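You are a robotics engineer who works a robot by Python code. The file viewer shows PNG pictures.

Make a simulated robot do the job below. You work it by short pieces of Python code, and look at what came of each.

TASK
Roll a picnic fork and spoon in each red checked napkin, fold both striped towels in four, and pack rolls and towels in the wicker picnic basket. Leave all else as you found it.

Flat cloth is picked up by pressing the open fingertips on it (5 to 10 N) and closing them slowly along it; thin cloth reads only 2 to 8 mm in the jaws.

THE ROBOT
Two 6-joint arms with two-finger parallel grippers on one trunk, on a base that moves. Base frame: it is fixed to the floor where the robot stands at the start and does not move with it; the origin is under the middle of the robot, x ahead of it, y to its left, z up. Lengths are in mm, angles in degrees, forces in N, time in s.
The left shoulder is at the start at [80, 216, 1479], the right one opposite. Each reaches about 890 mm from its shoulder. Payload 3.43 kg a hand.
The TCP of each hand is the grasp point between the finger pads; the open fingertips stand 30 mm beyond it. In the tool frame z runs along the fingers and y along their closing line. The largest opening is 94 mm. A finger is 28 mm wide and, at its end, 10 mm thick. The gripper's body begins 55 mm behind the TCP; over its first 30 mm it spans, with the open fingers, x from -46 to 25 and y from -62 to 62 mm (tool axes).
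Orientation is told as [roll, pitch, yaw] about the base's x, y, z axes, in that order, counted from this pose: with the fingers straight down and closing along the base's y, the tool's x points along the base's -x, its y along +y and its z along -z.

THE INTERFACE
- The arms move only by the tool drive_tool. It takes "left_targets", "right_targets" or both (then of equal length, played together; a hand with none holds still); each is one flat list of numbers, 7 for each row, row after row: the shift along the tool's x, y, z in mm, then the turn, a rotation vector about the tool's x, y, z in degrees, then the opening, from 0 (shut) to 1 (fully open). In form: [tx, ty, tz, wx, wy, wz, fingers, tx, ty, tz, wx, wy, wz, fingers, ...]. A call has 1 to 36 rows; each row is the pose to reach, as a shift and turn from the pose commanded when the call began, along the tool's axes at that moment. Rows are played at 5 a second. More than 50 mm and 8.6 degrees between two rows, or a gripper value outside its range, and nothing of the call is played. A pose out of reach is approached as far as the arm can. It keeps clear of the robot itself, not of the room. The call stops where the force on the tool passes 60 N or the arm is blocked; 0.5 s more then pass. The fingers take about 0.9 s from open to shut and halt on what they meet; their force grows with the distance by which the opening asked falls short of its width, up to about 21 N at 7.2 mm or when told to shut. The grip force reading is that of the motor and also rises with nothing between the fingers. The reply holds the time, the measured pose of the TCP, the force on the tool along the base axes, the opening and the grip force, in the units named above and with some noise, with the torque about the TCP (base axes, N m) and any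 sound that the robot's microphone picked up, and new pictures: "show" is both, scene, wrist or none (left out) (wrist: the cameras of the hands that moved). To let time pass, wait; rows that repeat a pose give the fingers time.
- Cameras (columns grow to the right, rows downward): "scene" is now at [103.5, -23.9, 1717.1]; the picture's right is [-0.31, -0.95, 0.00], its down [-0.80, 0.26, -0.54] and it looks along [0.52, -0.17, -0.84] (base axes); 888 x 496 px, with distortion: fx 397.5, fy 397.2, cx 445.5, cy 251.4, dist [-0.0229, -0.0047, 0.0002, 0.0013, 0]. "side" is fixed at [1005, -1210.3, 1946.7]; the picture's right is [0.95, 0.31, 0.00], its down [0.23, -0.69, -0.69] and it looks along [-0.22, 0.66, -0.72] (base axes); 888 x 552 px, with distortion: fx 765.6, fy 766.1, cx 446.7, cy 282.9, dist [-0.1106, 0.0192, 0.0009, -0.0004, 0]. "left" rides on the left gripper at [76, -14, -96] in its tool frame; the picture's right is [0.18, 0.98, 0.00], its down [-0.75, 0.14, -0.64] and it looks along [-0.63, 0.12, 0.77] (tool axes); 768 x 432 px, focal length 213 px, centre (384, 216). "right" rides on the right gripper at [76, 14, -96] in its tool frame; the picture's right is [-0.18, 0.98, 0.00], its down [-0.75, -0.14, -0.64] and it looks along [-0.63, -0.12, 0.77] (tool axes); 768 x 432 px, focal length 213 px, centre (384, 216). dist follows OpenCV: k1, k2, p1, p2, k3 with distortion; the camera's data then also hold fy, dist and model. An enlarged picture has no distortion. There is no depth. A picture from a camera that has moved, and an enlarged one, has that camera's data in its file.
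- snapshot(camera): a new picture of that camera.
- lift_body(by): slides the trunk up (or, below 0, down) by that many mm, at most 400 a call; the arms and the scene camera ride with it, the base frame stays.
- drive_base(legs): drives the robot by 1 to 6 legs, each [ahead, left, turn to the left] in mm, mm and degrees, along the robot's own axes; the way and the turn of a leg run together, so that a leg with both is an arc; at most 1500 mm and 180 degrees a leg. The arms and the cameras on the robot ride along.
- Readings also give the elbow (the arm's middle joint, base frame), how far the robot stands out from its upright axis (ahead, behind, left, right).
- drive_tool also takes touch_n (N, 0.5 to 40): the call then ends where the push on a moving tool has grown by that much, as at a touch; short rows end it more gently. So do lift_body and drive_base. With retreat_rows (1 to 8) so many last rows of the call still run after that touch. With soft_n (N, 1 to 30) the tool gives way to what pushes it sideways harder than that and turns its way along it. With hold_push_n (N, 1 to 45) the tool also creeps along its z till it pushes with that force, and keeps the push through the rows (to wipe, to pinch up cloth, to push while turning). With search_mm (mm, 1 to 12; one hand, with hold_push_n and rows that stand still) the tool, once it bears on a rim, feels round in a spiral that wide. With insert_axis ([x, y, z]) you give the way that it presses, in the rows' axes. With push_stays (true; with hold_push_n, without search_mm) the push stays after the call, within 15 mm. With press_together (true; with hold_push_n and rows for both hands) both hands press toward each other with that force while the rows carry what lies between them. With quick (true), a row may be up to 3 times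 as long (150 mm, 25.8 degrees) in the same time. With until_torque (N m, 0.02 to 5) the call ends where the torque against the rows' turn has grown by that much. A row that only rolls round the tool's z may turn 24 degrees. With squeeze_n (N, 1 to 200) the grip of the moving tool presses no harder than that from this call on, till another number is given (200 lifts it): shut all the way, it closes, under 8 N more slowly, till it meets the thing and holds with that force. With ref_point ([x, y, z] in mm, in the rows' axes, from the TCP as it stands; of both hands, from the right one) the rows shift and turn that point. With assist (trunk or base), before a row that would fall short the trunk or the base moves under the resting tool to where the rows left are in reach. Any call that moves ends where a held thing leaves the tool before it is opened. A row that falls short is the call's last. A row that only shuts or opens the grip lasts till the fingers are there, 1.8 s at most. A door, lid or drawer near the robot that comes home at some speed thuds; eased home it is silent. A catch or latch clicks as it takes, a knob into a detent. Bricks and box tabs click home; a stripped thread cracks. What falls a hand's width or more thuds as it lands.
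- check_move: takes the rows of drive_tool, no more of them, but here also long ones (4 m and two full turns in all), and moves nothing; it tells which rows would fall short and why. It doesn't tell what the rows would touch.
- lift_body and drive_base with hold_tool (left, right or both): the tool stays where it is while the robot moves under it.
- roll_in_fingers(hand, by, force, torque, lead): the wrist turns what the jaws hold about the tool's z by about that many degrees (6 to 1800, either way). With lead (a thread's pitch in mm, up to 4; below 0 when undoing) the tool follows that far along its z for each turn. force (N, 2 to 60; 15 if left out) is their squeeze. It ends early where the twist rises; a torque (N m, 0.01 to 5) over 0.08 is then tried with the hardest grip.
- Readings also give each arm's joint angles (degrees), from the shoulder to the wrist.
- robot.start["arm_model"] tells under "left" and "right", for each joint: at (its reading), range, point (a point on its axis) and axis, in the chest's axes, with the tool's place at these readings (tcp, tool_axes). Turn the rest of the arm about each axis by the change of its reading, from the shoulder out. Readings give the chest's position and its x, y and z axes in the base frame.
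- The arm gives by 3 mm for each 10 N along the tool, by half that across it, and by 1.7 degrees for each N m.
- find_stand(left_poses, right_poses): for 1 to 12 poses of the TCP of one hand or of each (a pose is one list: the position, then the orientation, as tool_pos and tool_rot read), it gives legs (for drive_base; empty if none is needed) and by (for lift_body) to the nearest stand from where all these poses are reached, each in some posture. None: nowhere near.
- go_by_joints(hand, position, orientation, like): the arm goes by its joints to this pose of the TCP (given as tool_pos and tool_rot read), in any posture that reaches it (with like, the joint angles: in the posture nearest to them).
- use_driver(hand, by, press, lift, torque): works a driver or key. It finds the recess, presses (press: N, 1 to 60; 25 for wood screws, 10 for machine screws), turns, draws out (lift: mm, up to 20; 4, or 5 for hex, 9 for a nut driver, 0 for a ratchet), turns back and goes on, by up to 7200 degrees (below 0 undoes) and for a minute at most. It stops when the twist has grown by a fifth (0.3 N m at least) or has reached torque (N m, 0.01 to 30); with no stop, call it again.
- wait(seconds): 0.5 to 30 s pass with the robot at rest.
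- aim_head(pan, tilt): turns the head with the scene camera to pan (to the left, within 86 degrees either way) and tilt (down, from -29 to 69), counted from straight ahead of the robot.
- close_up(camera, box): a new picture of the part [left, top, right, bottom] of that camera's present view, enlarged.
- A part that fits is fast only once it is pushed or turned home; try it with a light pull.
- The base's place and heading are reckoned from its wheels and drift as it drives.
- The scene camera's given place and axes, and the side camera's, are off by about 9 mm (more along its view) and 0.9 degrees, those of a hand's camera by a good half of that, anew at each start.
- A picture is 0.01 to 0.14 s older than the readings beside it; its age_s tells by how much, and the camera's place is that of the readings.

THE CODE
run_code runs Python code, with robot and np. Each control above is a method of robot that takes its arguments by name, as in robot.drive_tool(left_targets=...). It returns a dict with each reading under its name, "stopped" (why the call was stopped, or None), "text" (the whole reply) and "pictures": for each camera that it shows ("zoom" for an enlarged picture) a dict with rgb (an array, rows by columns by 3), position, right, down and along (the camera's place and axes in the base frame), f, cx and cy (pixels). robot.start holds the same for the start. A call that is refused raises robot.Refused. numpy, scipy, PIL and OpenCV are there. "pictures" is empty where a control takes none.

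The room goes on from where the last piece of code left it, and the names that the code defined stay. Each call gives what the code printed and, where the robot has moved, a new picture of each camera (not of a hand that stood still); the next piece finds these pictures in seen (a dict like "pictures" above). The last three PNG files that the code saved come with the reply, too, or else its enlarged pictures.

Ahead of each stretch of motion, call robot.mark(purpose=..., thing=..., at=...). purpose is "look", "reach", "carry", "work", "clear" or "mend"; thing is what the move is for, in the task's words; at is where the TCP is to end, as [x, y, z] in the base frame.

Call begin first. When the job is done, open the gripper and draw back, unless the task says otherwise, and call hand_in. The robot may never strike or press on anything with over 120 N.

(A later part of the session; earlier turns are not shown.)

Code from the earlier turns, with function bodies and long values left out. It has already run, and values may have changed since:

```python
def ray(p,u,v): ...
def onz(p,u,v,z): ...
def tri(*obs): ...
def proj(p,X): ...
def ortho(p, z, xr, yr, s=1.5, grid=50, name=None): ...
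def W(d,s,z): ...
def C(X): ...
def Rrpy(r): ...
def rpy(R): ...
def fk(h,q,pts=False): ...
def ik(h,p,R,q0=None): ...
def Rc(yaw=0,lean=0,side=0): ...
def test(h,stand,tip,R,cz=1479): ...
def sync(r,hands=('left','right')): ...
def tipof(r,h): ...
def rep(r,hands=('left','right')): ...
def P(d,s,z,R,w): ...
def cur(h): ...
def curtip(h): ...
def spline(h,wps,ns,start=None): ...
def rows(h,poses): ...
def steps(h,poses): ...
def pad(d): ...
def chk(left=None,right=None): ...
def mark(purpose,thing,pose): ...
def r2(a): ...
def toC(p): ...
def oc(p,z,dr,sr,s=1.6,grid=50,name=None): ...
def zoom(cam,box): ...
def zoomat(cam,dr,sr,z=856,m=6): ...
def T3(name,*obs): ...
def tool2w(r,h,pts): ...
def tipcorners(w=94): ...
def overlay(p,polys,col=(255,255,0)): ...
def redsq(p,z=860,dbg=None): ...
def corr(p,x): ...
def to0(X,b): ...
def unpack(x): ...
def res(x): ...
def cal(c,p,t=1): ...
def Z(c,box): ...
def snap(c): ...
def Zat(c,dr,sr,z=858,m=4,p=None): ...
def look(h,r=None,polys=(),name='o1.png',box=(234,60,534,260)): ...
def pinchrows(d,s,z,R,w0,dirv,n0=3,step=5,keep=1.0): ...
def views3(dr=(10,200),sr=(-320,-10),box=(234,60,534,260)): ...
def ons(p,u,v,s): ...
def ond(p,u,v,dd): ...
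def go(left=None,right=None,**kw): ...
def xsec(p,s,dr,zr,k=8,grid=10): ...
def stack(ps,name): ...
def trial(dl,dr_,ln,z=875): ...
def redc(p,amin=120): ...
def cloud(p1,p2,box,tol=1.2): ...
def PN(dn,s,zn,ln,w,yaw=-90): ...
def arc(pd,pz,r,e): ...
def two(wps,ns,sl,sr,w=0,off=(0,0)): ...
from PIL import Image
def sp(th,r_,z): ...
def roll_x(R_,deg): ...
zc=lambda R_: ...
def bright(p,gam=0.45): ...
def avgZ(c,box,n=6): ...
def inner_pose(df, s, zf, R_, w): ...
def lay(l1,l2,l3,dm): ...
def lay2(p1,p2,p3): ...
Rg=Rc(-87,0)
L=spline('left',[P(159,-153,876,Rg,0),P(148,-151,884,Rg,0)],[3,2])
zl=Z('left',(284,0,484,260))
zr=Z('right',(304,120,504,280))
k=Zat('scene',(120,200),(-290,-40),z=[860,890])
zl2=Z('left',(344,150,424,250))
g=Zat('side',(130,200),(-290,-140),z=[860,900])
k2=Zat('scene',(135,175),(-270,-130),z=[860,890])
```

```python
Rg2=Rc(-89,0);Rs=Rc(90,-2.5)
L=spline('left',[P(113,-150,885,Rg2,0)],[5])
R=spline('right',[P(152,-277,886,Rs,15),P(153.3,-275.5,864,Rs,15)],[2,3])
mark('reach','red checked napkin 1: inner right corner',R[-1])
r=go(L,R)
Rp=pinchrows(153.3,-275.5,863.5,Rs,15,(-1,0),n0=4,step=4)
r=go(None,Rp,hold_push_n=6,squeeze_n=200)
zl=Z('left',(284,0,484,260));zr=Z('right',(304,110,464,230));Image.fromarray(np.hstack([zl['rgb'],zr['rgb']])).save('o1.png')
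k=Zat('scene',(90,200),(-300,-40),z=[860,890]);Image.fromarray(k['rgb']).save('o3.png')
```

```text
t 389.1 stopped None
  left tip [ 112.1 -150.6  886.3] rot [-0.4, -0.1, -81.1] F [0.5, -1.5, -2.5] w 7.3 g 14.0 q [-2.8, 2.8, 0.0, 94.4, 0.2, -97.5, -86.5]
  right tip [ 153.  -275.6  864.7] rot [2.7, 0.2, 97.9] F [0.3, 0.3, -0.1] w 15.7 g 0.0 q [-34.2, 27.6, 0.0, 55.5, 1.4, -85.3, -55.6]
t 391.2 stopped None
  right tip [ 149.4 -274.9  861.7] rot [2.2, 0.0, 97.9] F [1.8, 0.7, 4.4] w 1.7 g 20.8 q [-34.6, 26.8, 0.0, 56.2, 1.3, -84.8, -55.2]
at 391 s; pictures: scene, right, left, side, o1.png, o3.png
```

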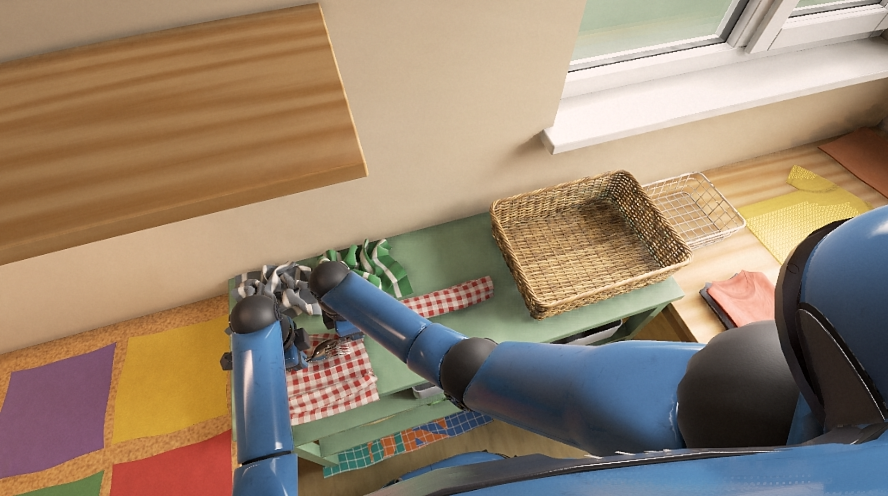

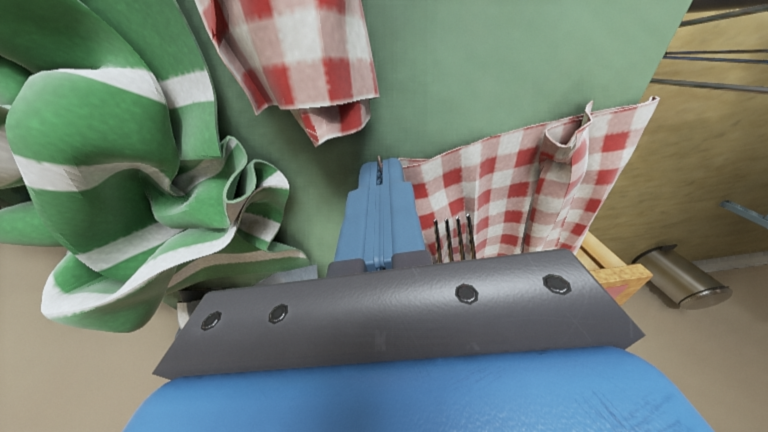

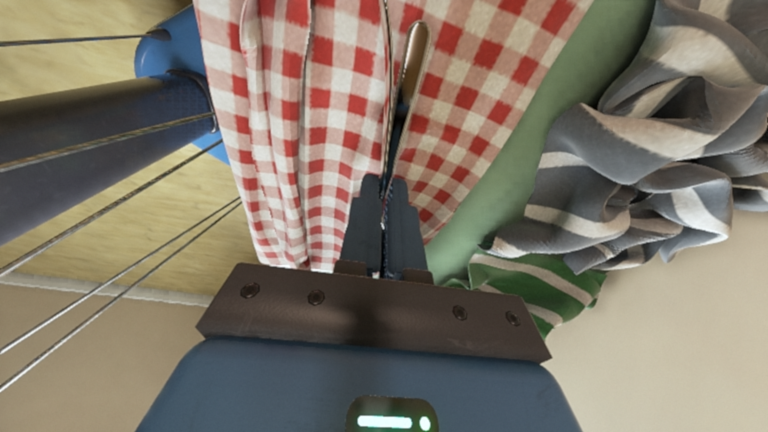

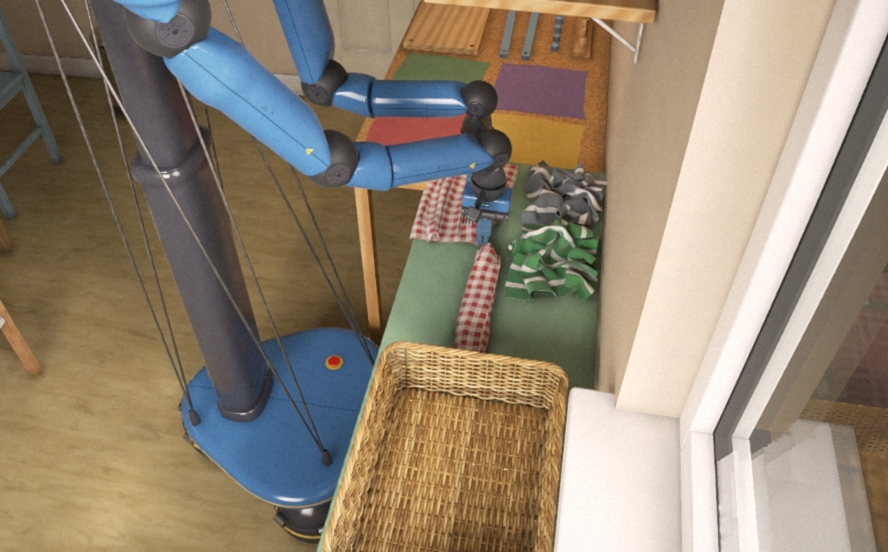

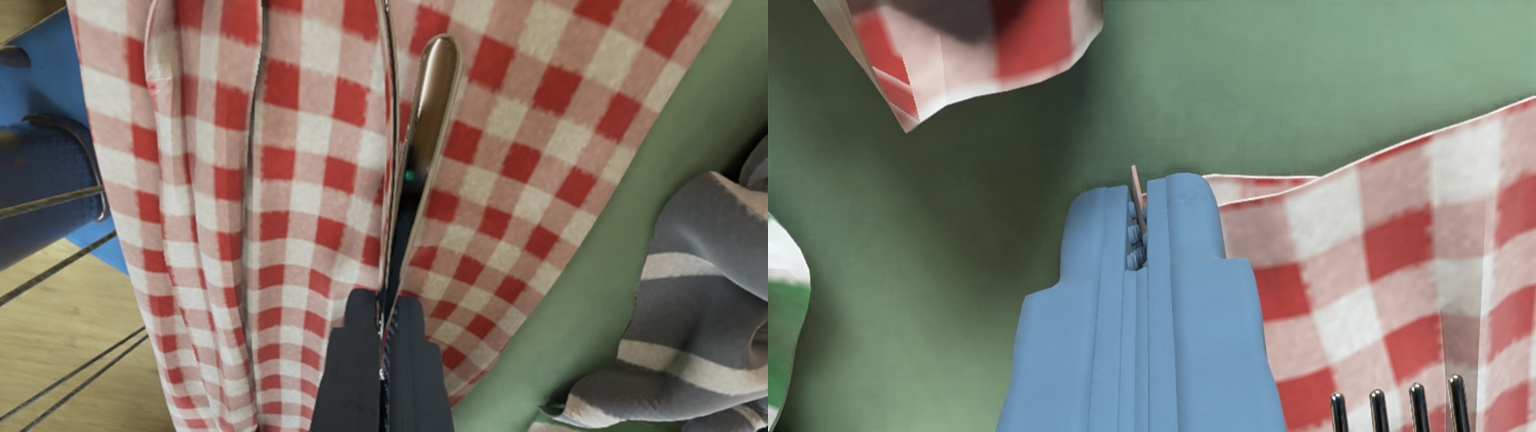

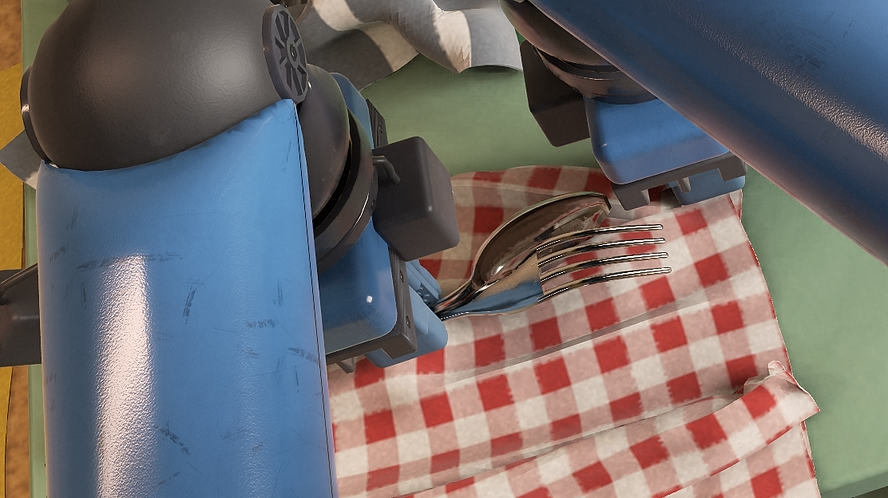

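```python
R=spline('right',[P(153,-275,866,Rs,0),P(186,-277,868,Rs,0)],[2,4])
mark('work','red checked napkin 1: pull the pleat out',R[-1])
r=go(None,R)
zl=Z('left',(234,0,534,260));zr=Z('right',(284,70,584,270));Image.fromarray(np.hstack([zl['rgb'],zr['rgb']])).save('o1.png')
k=Zat('scene',(20,200),(-300,-40),z=[860,890]);Image.fromarray(k['rgb']).save('o3.png')
g=Zat('side',(0,200),(-300,-40),z=[860,900]);Image.fromarray(g['rgb']).save('o2.png')
```

```text
t 392.9 stopped None
  right tip [ 186.3 -277.4  867.8] rot [2.8, 0.3, 97.9] F [-0.9, -0.3, -0.7] w 1.7 g 21.4 q [-32.1, 34.1, 0.0, 45.0, 1.3, -81.6, -57.7]
at 393 s; pictures: scene, right, side, o1.png, o3.png, o2.png
```

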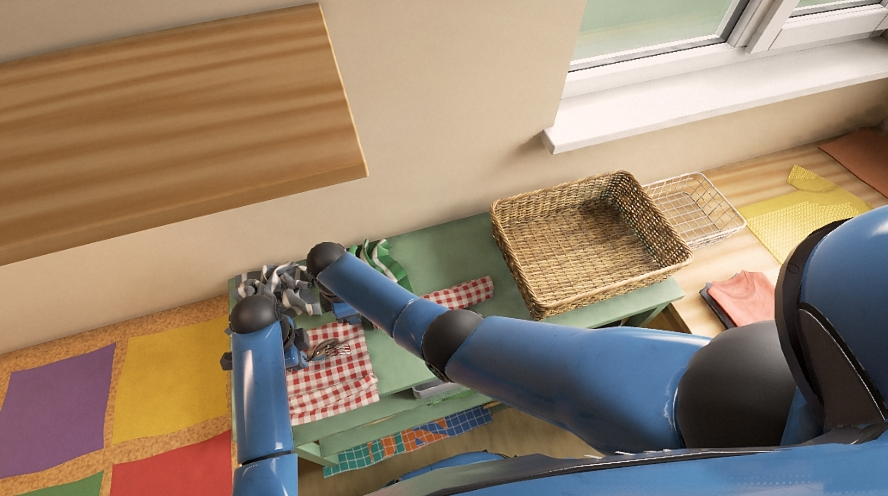

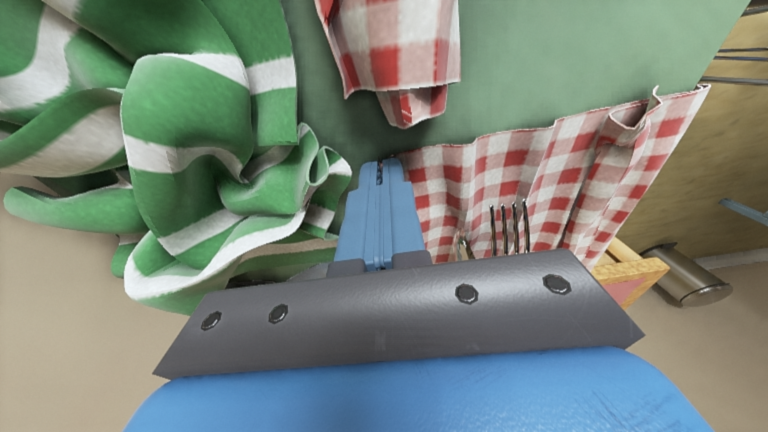

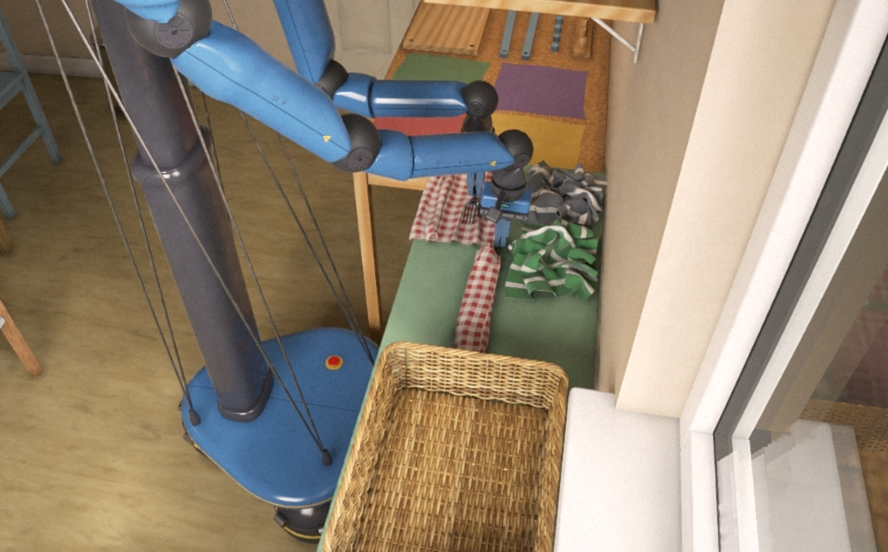

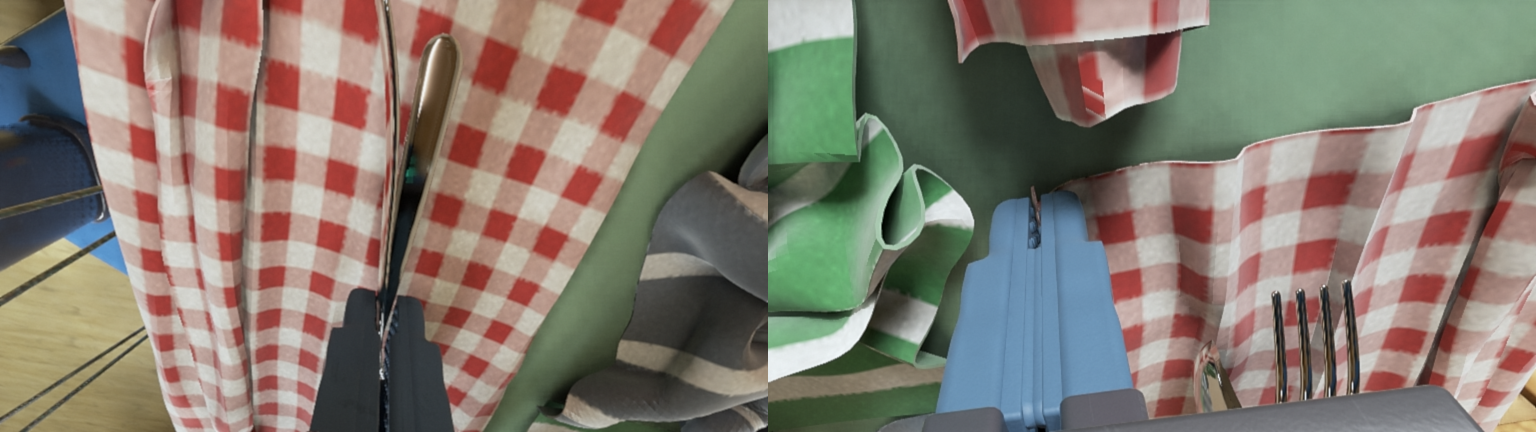

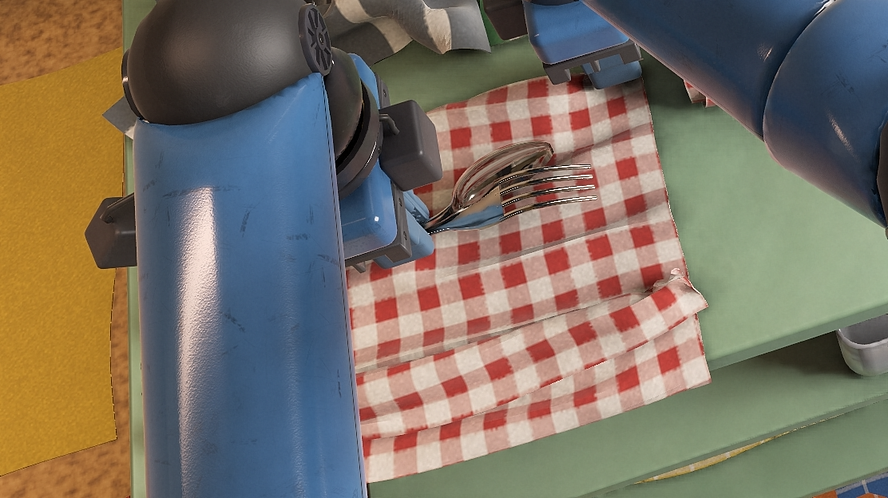

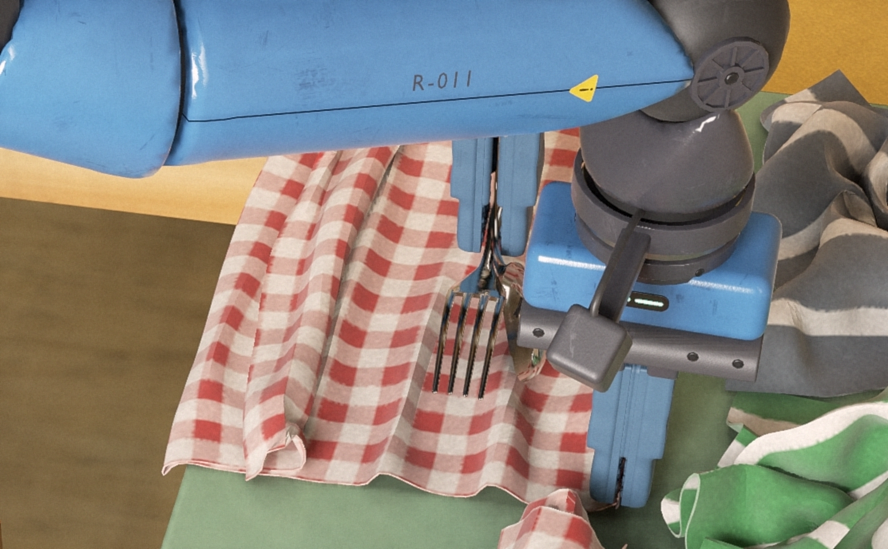

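```python
print('right edge',[C(onz(zr,u-768,v,861)).round(1) for u,v in [(1200,161),(1300,127),(1380,125)]])
T3('tine near',(k,596,197),(zr,1348-768,283),(g,435,394))
T3('tine far',(k,590,166),(zr,1276-768,293),(g,481,398))
T3('bowl tip',(k,552,149),(zr,1210-768,345))
zl0=snap('left');Image.fromarray(zl0['rgb']).save('o1.png')
print('fork end',[C(onz(zl,442,35,z)).round(1) for z in (870,885)])
```

```text
right edge [array([ 139.9, -287.9,  861. ]), array([ 113.1, -291.8,  861. ]), array([  91.2, -287.8,  861. ])]
tine near [ 103.7 -254.4  881.9] [1.1, 1.9, 1.0]
tine far [ 123.1 -254.1  881.5] [1.4, 1.4, 0.2]
bowl tip [ 140.5 -235.3  879.7] [1.2, 1.2]
fork end [array([111.1, -59.3, 870. ]), array([109.7, -60.3, 885. ])]
at 393 s; pictures: o1.png
```

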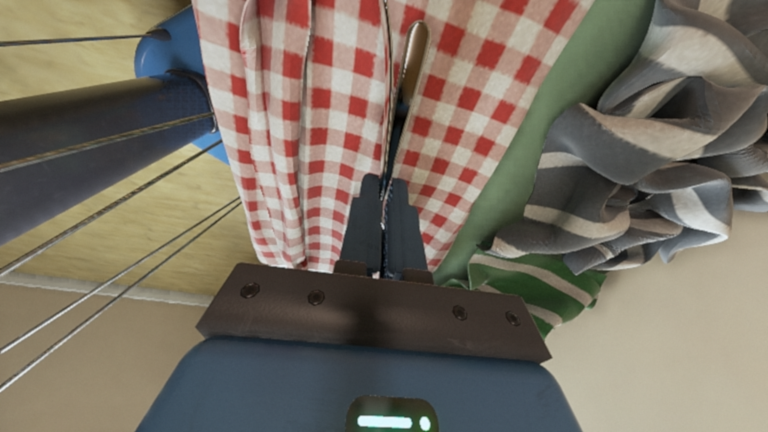

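```python
Rl=Rc(-89,21)
L=spline('left',[P(112,-150,872,Rl,0)],[4])+[P(112,-150,872,Rl,20)]
L+=spline('left',[P(105,-149,897,Rc(-89,18),20),P(150,-75,905,Rc(-90,5),20),P(184,-34,888,Rc(-90,-1.5),20)],[2,3,3],start=L[-1])
chk(L)
mark('carry','fork and spoon to the middle of napkin 1',L[4])
r=go(L,squeeze_n=200)
zl,zr,g,k=views3((-10,220),(-320,0),(234,90,534,290))
```

```text
{'left': (13, (np.float64(38.2), np.float64(5.3)))} every row is in reach
t 396.2 stopped None
  left tip [183.7 -34.1 888.5] rot [-2.1, -0.3, -82.3] F [0.5, -1.1, -0.9] w 20.3 g 0.1 q [12.2, 17.4, 0.0, 75.6, -0.1, -95.1, -102.8]
at 396 s; pictures: scene, left, side, o1.png, o2.png, o3.png
```

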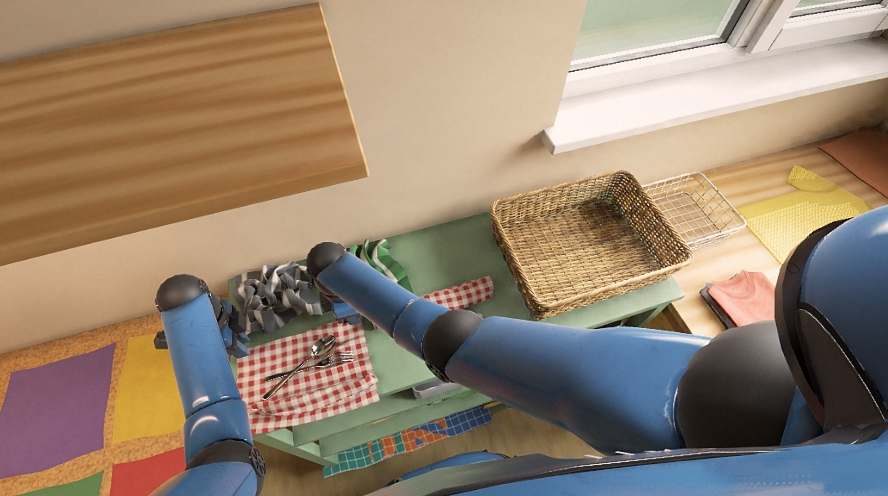

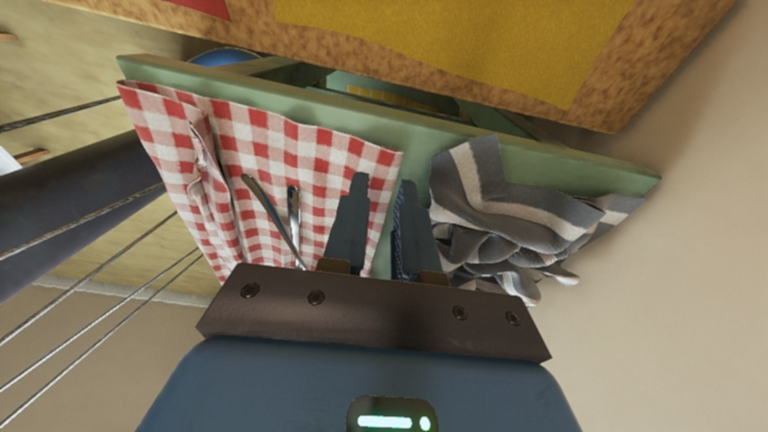

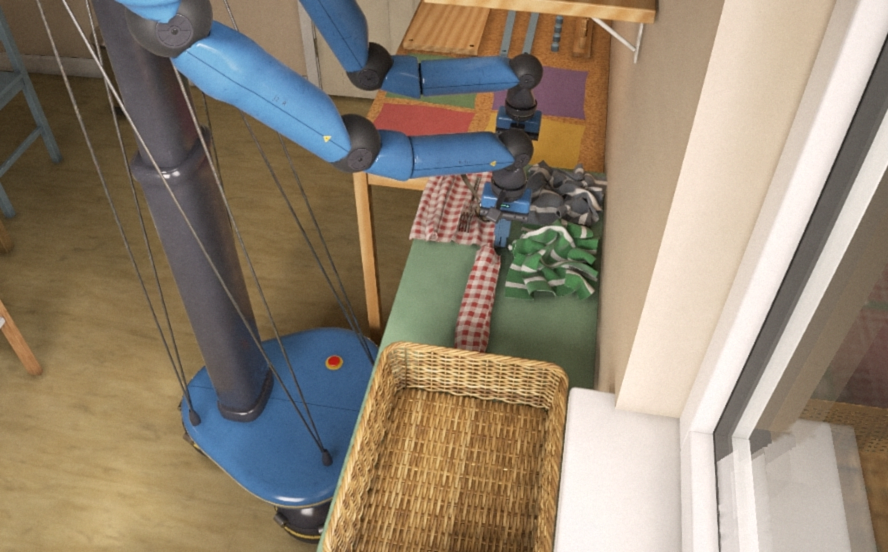

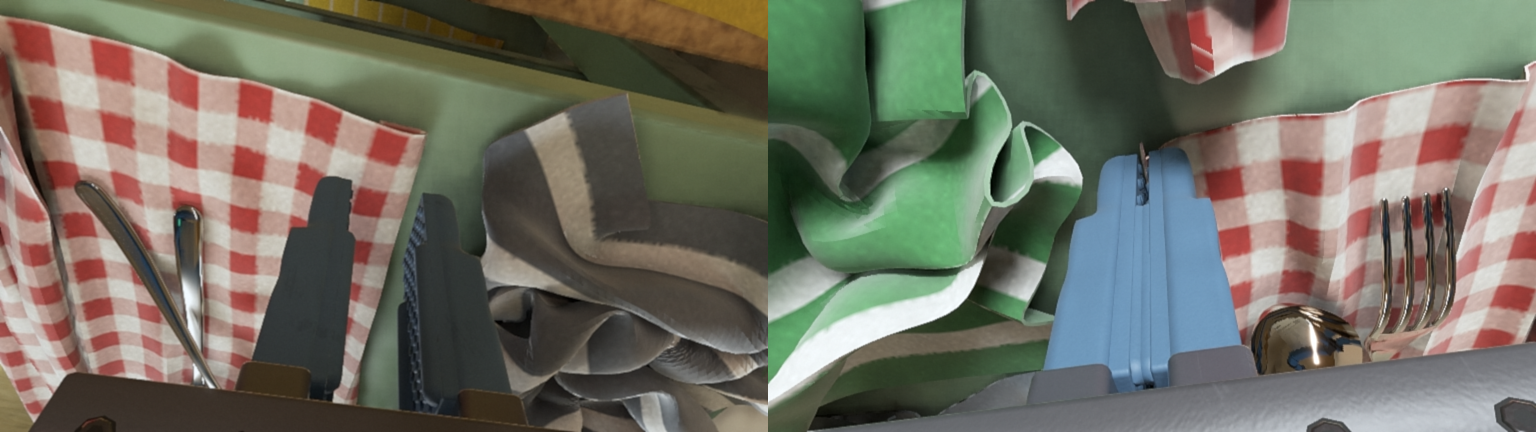

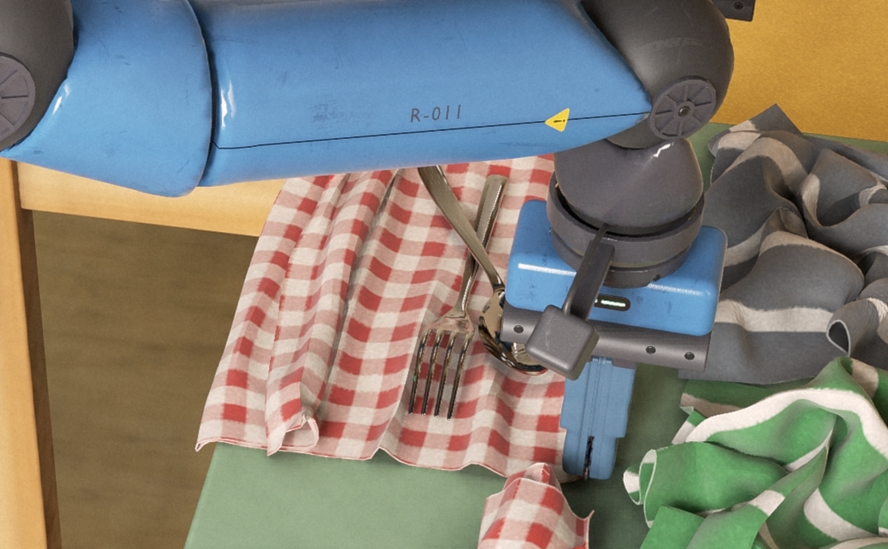

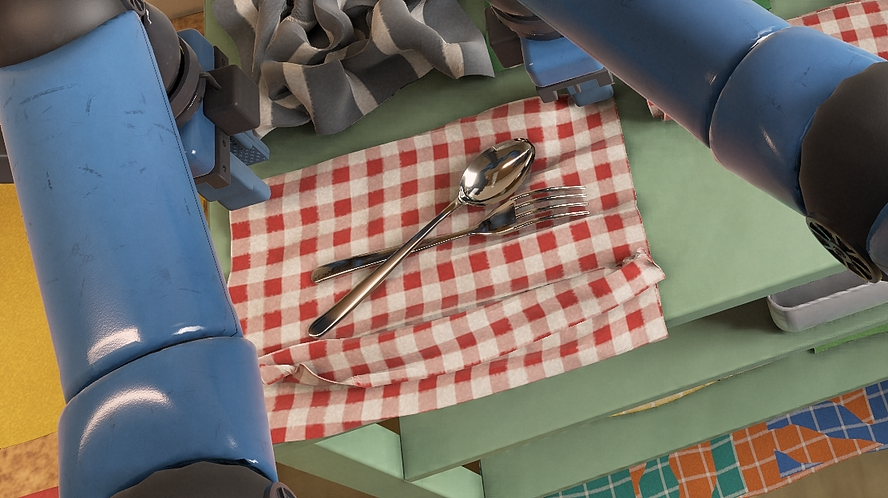

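```python
se=T3('spoon handle end',(k,312,333),(zl,80,186))
fe=T3('fork handle end',(k,312,277),(zl,187,208),(g,498,178))
sn=T3('spoon neck base',(k,460,202),(g,500,290))
T3('tine near',(k,589,213),(zr,1447-768,190),(g,411,412))
T3('tine far',(k,584,187),(zr,1385-768,200),(g,449,416))
T3('bowl tip',(k,532,143),(zr,1280-768,308))
for u,v in [(440,219),(420,237),(400,255),(380,274)]: print([C(onz(k,u,v,z)).round(1) for z in (868,874)])
for u,v in [(487,265),(470,238),(455,215)]: print('side',[C(onz(g,u,v,z)).round(1) for z in (868,874)])
for u,v in [(205,375),(185,340),(160,290)]: print('left',[C(onz(zl,u,v,z)).round(1) for z in (868,874)])
for u,v in [(470,233),(445,239)]: print('fork',[C(onz(k,u,v,z)).round(1) for z in (864,)])
print('corner L',C(onz(zl,424,133,861)),C(onz(zl,395,220,861)))
```

```text
spoon handle end [ 68.8 -61.5 861.1] [0.1, 0.1]
fork handle end [108.8 -63.7 858.9] [0.5, 0.5, 0.7]
spoon neck base [ 125.6 -172.2  873. ] [0.9, 0.9]
tine near [  94.6 -256.   860.3] [1.9, 1.3, 0.7]
tine far [ 114.1 -256.6  861.1] [1.3, 1.0, 0.4]
bowl tip [ 152.1 -229.2  874.6] [0.1, 0.1]
[array([ 118.8, -156.3,  868. ]), array([ 116.3, -157.8,  874. ])]
[array([ 110.1, -141.2,  868. ]), array([ 107.7, -142.9,  874. ])]
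[array([ 101.6, -126.4,  868. ]), array([  99.2, -128.1,  874. ])]
[array([  92.5, -111.8,  868. ]), array([  90.2, -113.6,  874. ])]
side [array([ 116. , -147.1,  868. ]), array([ 116.9, -154.3,  874. ])]
side [array([ 104.1, -127.3,  868. ]), array([ 105.1, -134.6,  874. ])]
side [array([  93.5, -110.2,  868. ]), array([  94.5, -117.6,  874. ])]
left [array([ 113. , -160.9,  868. ]), array([ 115.5, -152.3,  874. ])]
left [array([ 105. , -135.2,  868. ]), array([ 107.8, -127.6,  874. ])]
left [array([  96.8, -103.8,  868. ]), array([100. , -97.5, 874. ])]
fork [array([ 103.6, -174.5,  864. ])]
fork [array([ 104.8, -157. ,  864. ])]
corner L [193.  -13.2 861. ] [190.6 -50.1 861. ]
at 396 s; pictures: none, as the robot has not moved
```

```python
Rg=Rc(-63.6,0)
L=spline('left',[P(140,-115,902,Rc(-76,0),20),P(115.6,-155.5,886,Rg,20),P(115.6,-155.5,867.6,Rg,20)],[3,3,2])
R=spline('right',[P(186,-277,870,Rc(90,-2.5,-16),0)],[8])
chk(L,R)
mark('mend','spoon lying crossed over the fork',L[-1])
r=go(L,R)
r=go([P(115.6,-155.5,867.6,Rg,0)],squeeze_n=14)
zl=Z('left',(304,110,464,260));Image.fromarray(zl['rgb']).save('o1.png')
k=Zat('scene',(60,200),(-290,-40),z=[860,890]);Image.fromarray(k['rgb']).save('o3.png')
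```

```text
{'left': (8, (np.float64(37.2), np.float64(4.7))), 'right': (8, (np.float64(1.1), np.float64(2.0)))} every row is in reach
t 398.2 stopped None
  left tip [ 115.5 -156.2  868.5] rot [-0.4, 0.0, -55.9] F [0.1, -0.8, -1.3] w 20.3 g 0.1 q [-3.6, 3.3, 0.0, 90.5, 0.2, -94.1, -60.5]
  right tip [ 185.7 -277.4  870.3] rot [2.9, -15.6, 97.1] F [-1.6, -0.8, -1.7] w 1.7 g 20.8 q [-26.0, 26.6, 0.0, 56.5, 15.5, -78.9, -65.6]
t 400.2 stopped None
  left tip [ 115.3 -156.5  868.2] rot [-0.4, 0.0, -55.9] F [0.2, -0.1, -1.4] w 6.0 g 12.9 q [-3.7, 3.3, 0.0, 90.5, 0.2, -94.1, -60.5]
at 400 s; pictures: scene, right, left, side, o1.png, o3.png
```

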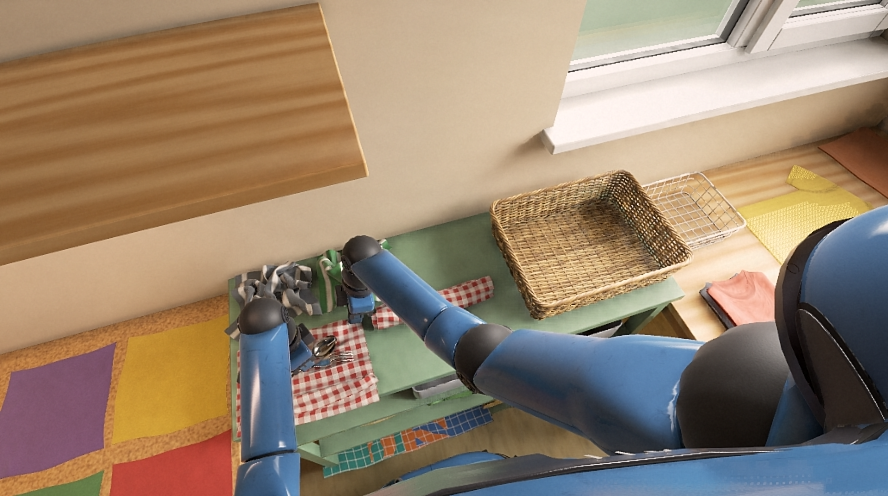

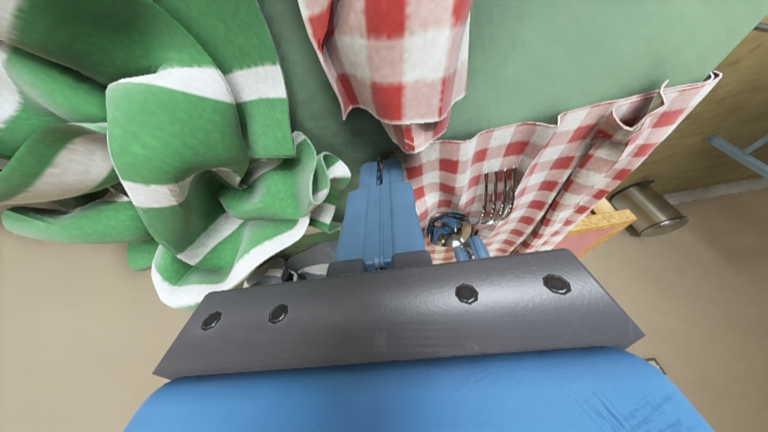

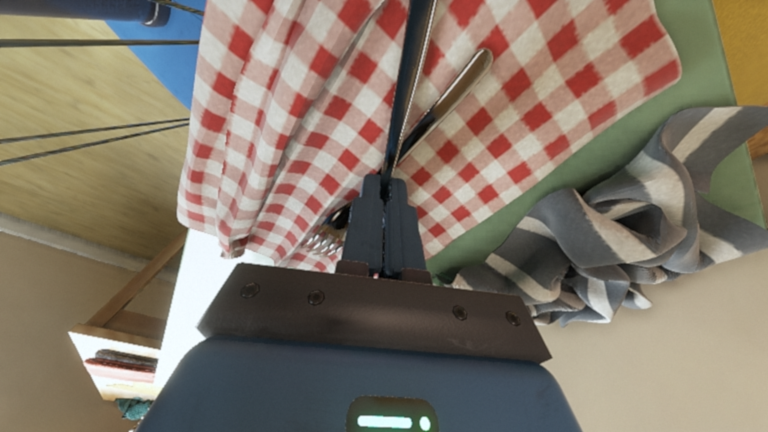

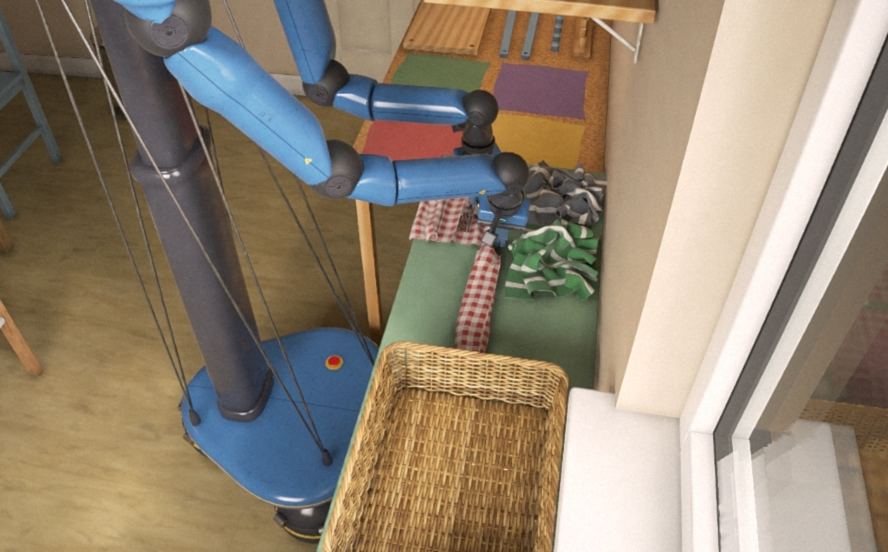

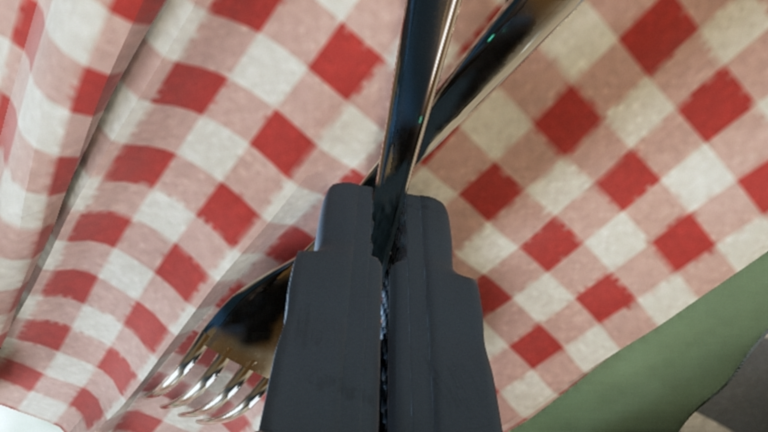

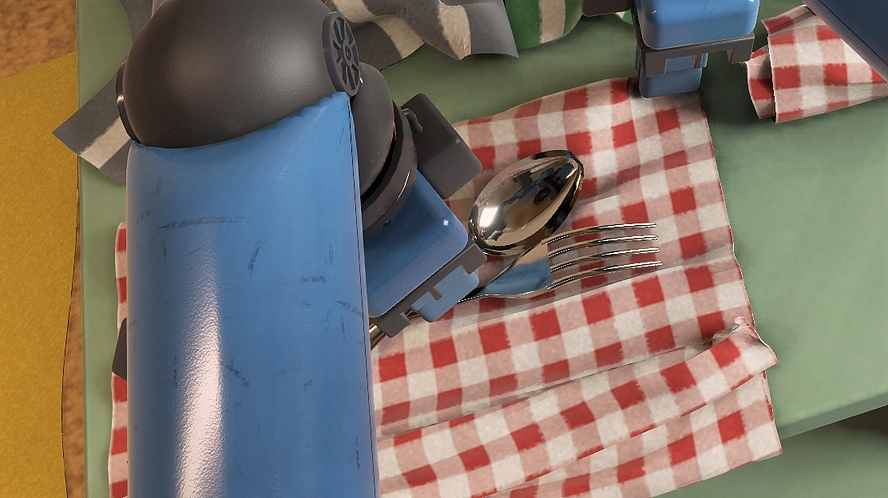

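```python
L=spline('left',[P(115.6,-153,885,Rc(-62,0),0),P(118,-135,897,Rc(10,0),0),P(124.5,-142,886,Rc(88,0),0)],[2,9,10])
chk(L)
mark('carry','spoon: head to tail beside the fork on napkin 1',P(124.5,-142,869,Rc(88,0),0))
r=go(L)
zl=Z('left',(284,0,484,260));zr=Z('right',(384,110,584,260));Image.fromarray(np.hstack([zl['rgb'],zr['rgb']])).save('o1.png')
k=Zat('scene',(60,200),(-290,-40),z=[860,890]);Image.fromarray(k['rgb']).save('o3.png')
```

```text
{'left': (21, (np.float64(10.6), np.float64(8.0)))} every row is in reach
t 404.9 stopped None
  left tip [ 124.3 -142.9  886.7] rot [0.1, 0.4, 95.9] F [-0.8, -1.3, -2.2] w 6.0 g 12.7 q [-1.5, 4.5, 0.0, 92.4, 0.4, -97.0, 89.2]
at 405 s; pictures: scene, left, side, o1.png, o3.png
```

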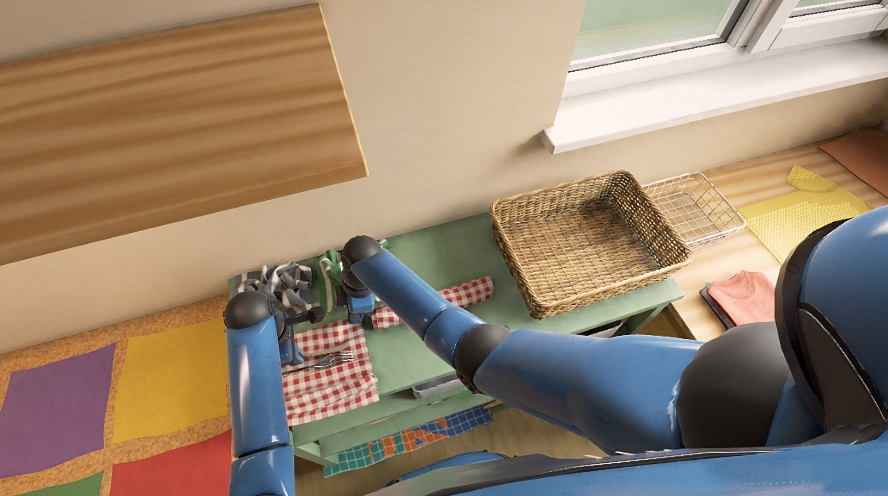

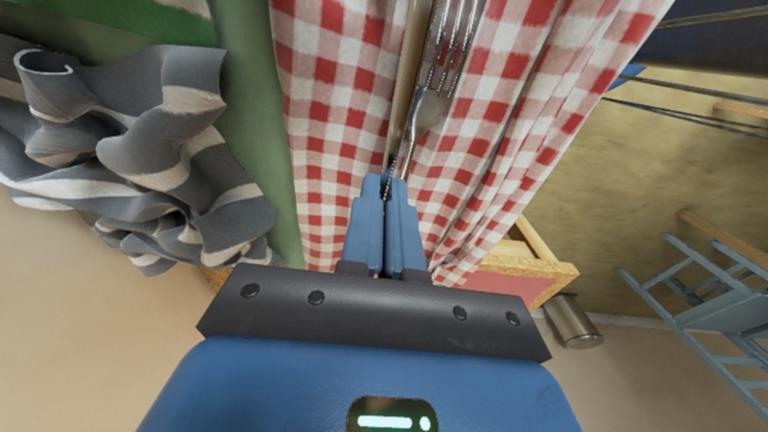

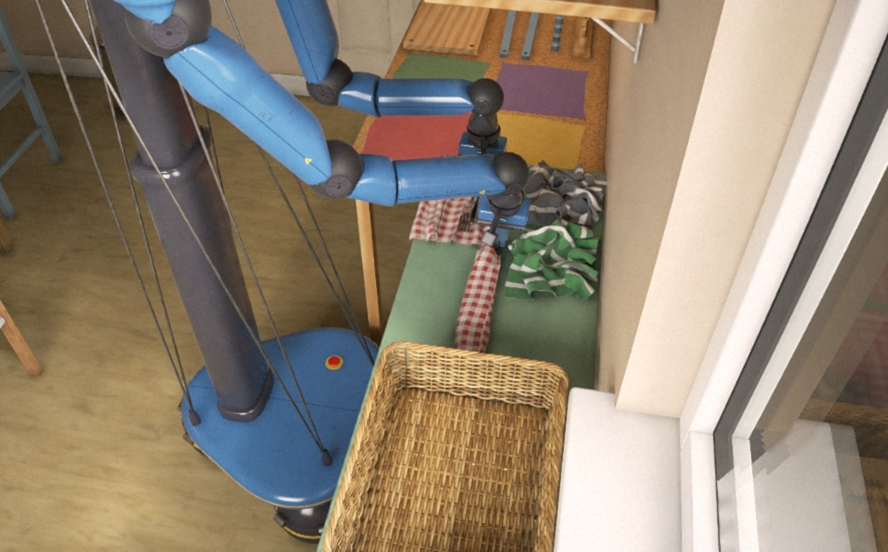

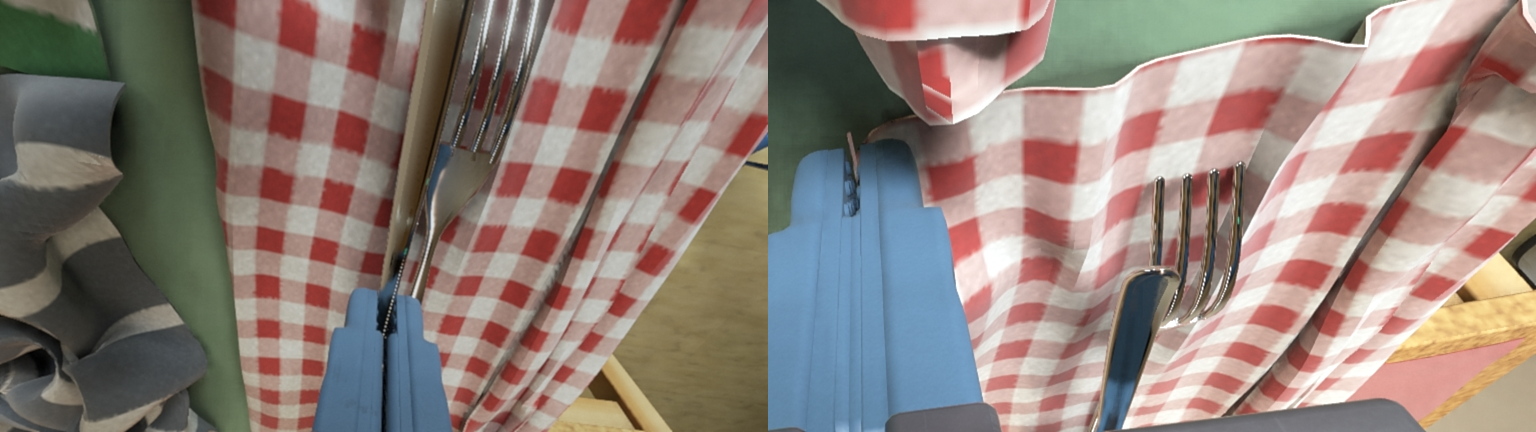

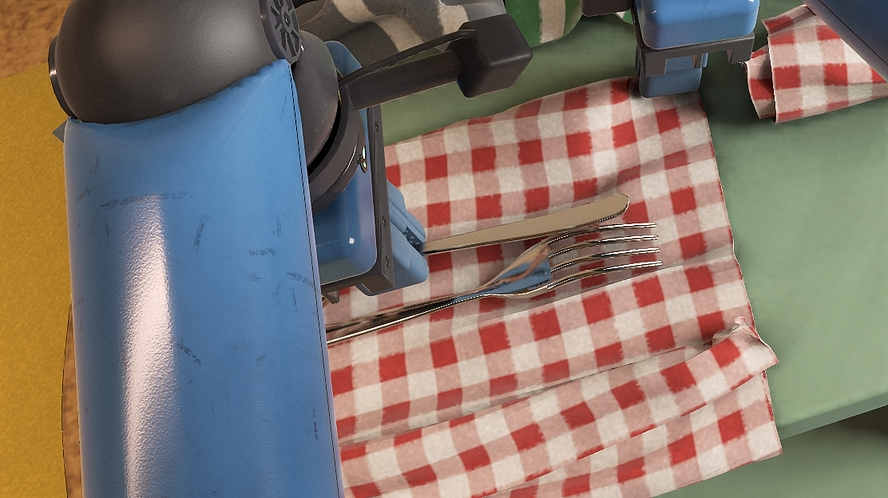

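```python
YL=90
def two(wps,ns,sl,sr,w=0,off=(0,0)):
    L=spline('left',[P(d+off[0],sl+ds,z,Rc(YL,ln),w) for d,ds,z,ln in wps],ns)
    R=spline('right',[P(d+off[1],sr+ds,z,Rc(90,ln),w) for d,ds,z,ln in wps],ns)
    return L,R
Rg=Rc(88,0);Rs=Rc(90,-1.5)
L=spline('left',[P(123.5,-142,868.8,Rg,0)],[3])+[P(123.5,-142,868.8,Rg,16)]
R=[cur('right')]*4
L+=spline('left',[P(125,-141,892,Rg,17),P(160,-75,902,Rc(90,-1),20),P(185,-30,884,Rs,20)],[2,3,3],start=L[-1])
R+=[cur('right')]*3+spline('right',[P(186,-277,868,Rs,0)],[5])
chk(L,R)
r=go(L,R,squeeze_n=200)
zl,zr,g,k=views3((-10,220),(-320,0),(234,60,534,260))
```

```text
{'left': (12, (np.float64(31.4), np.float64(0.7))), 'right': (12, (np.float64(1.7), np.float64(3.2)))} every row is in reach
t 408.3 stopped None
  left tip [184.6 -30.1 884.2] rot [1.6, 0.2, 97.8] F [-0.6, 0.0, -0.3] w 19.9 g 0.1 q [12.7, 17.6, 0.0, 74.5, -0.2, -93.7, 76.8]
  right tip [ 185.9 -277.6  868.1] rot [2.1, 0.2, 97.6] F [-0.5, 0.7, -1.5] w 1.7 g 21.1 q [-32.2, 33.3, 0.0, 46.4, 0.9, -81.5, -57.2]
at 408 s; pictures: scene, right, left, side, o1.png, o2.png, o3.png
```

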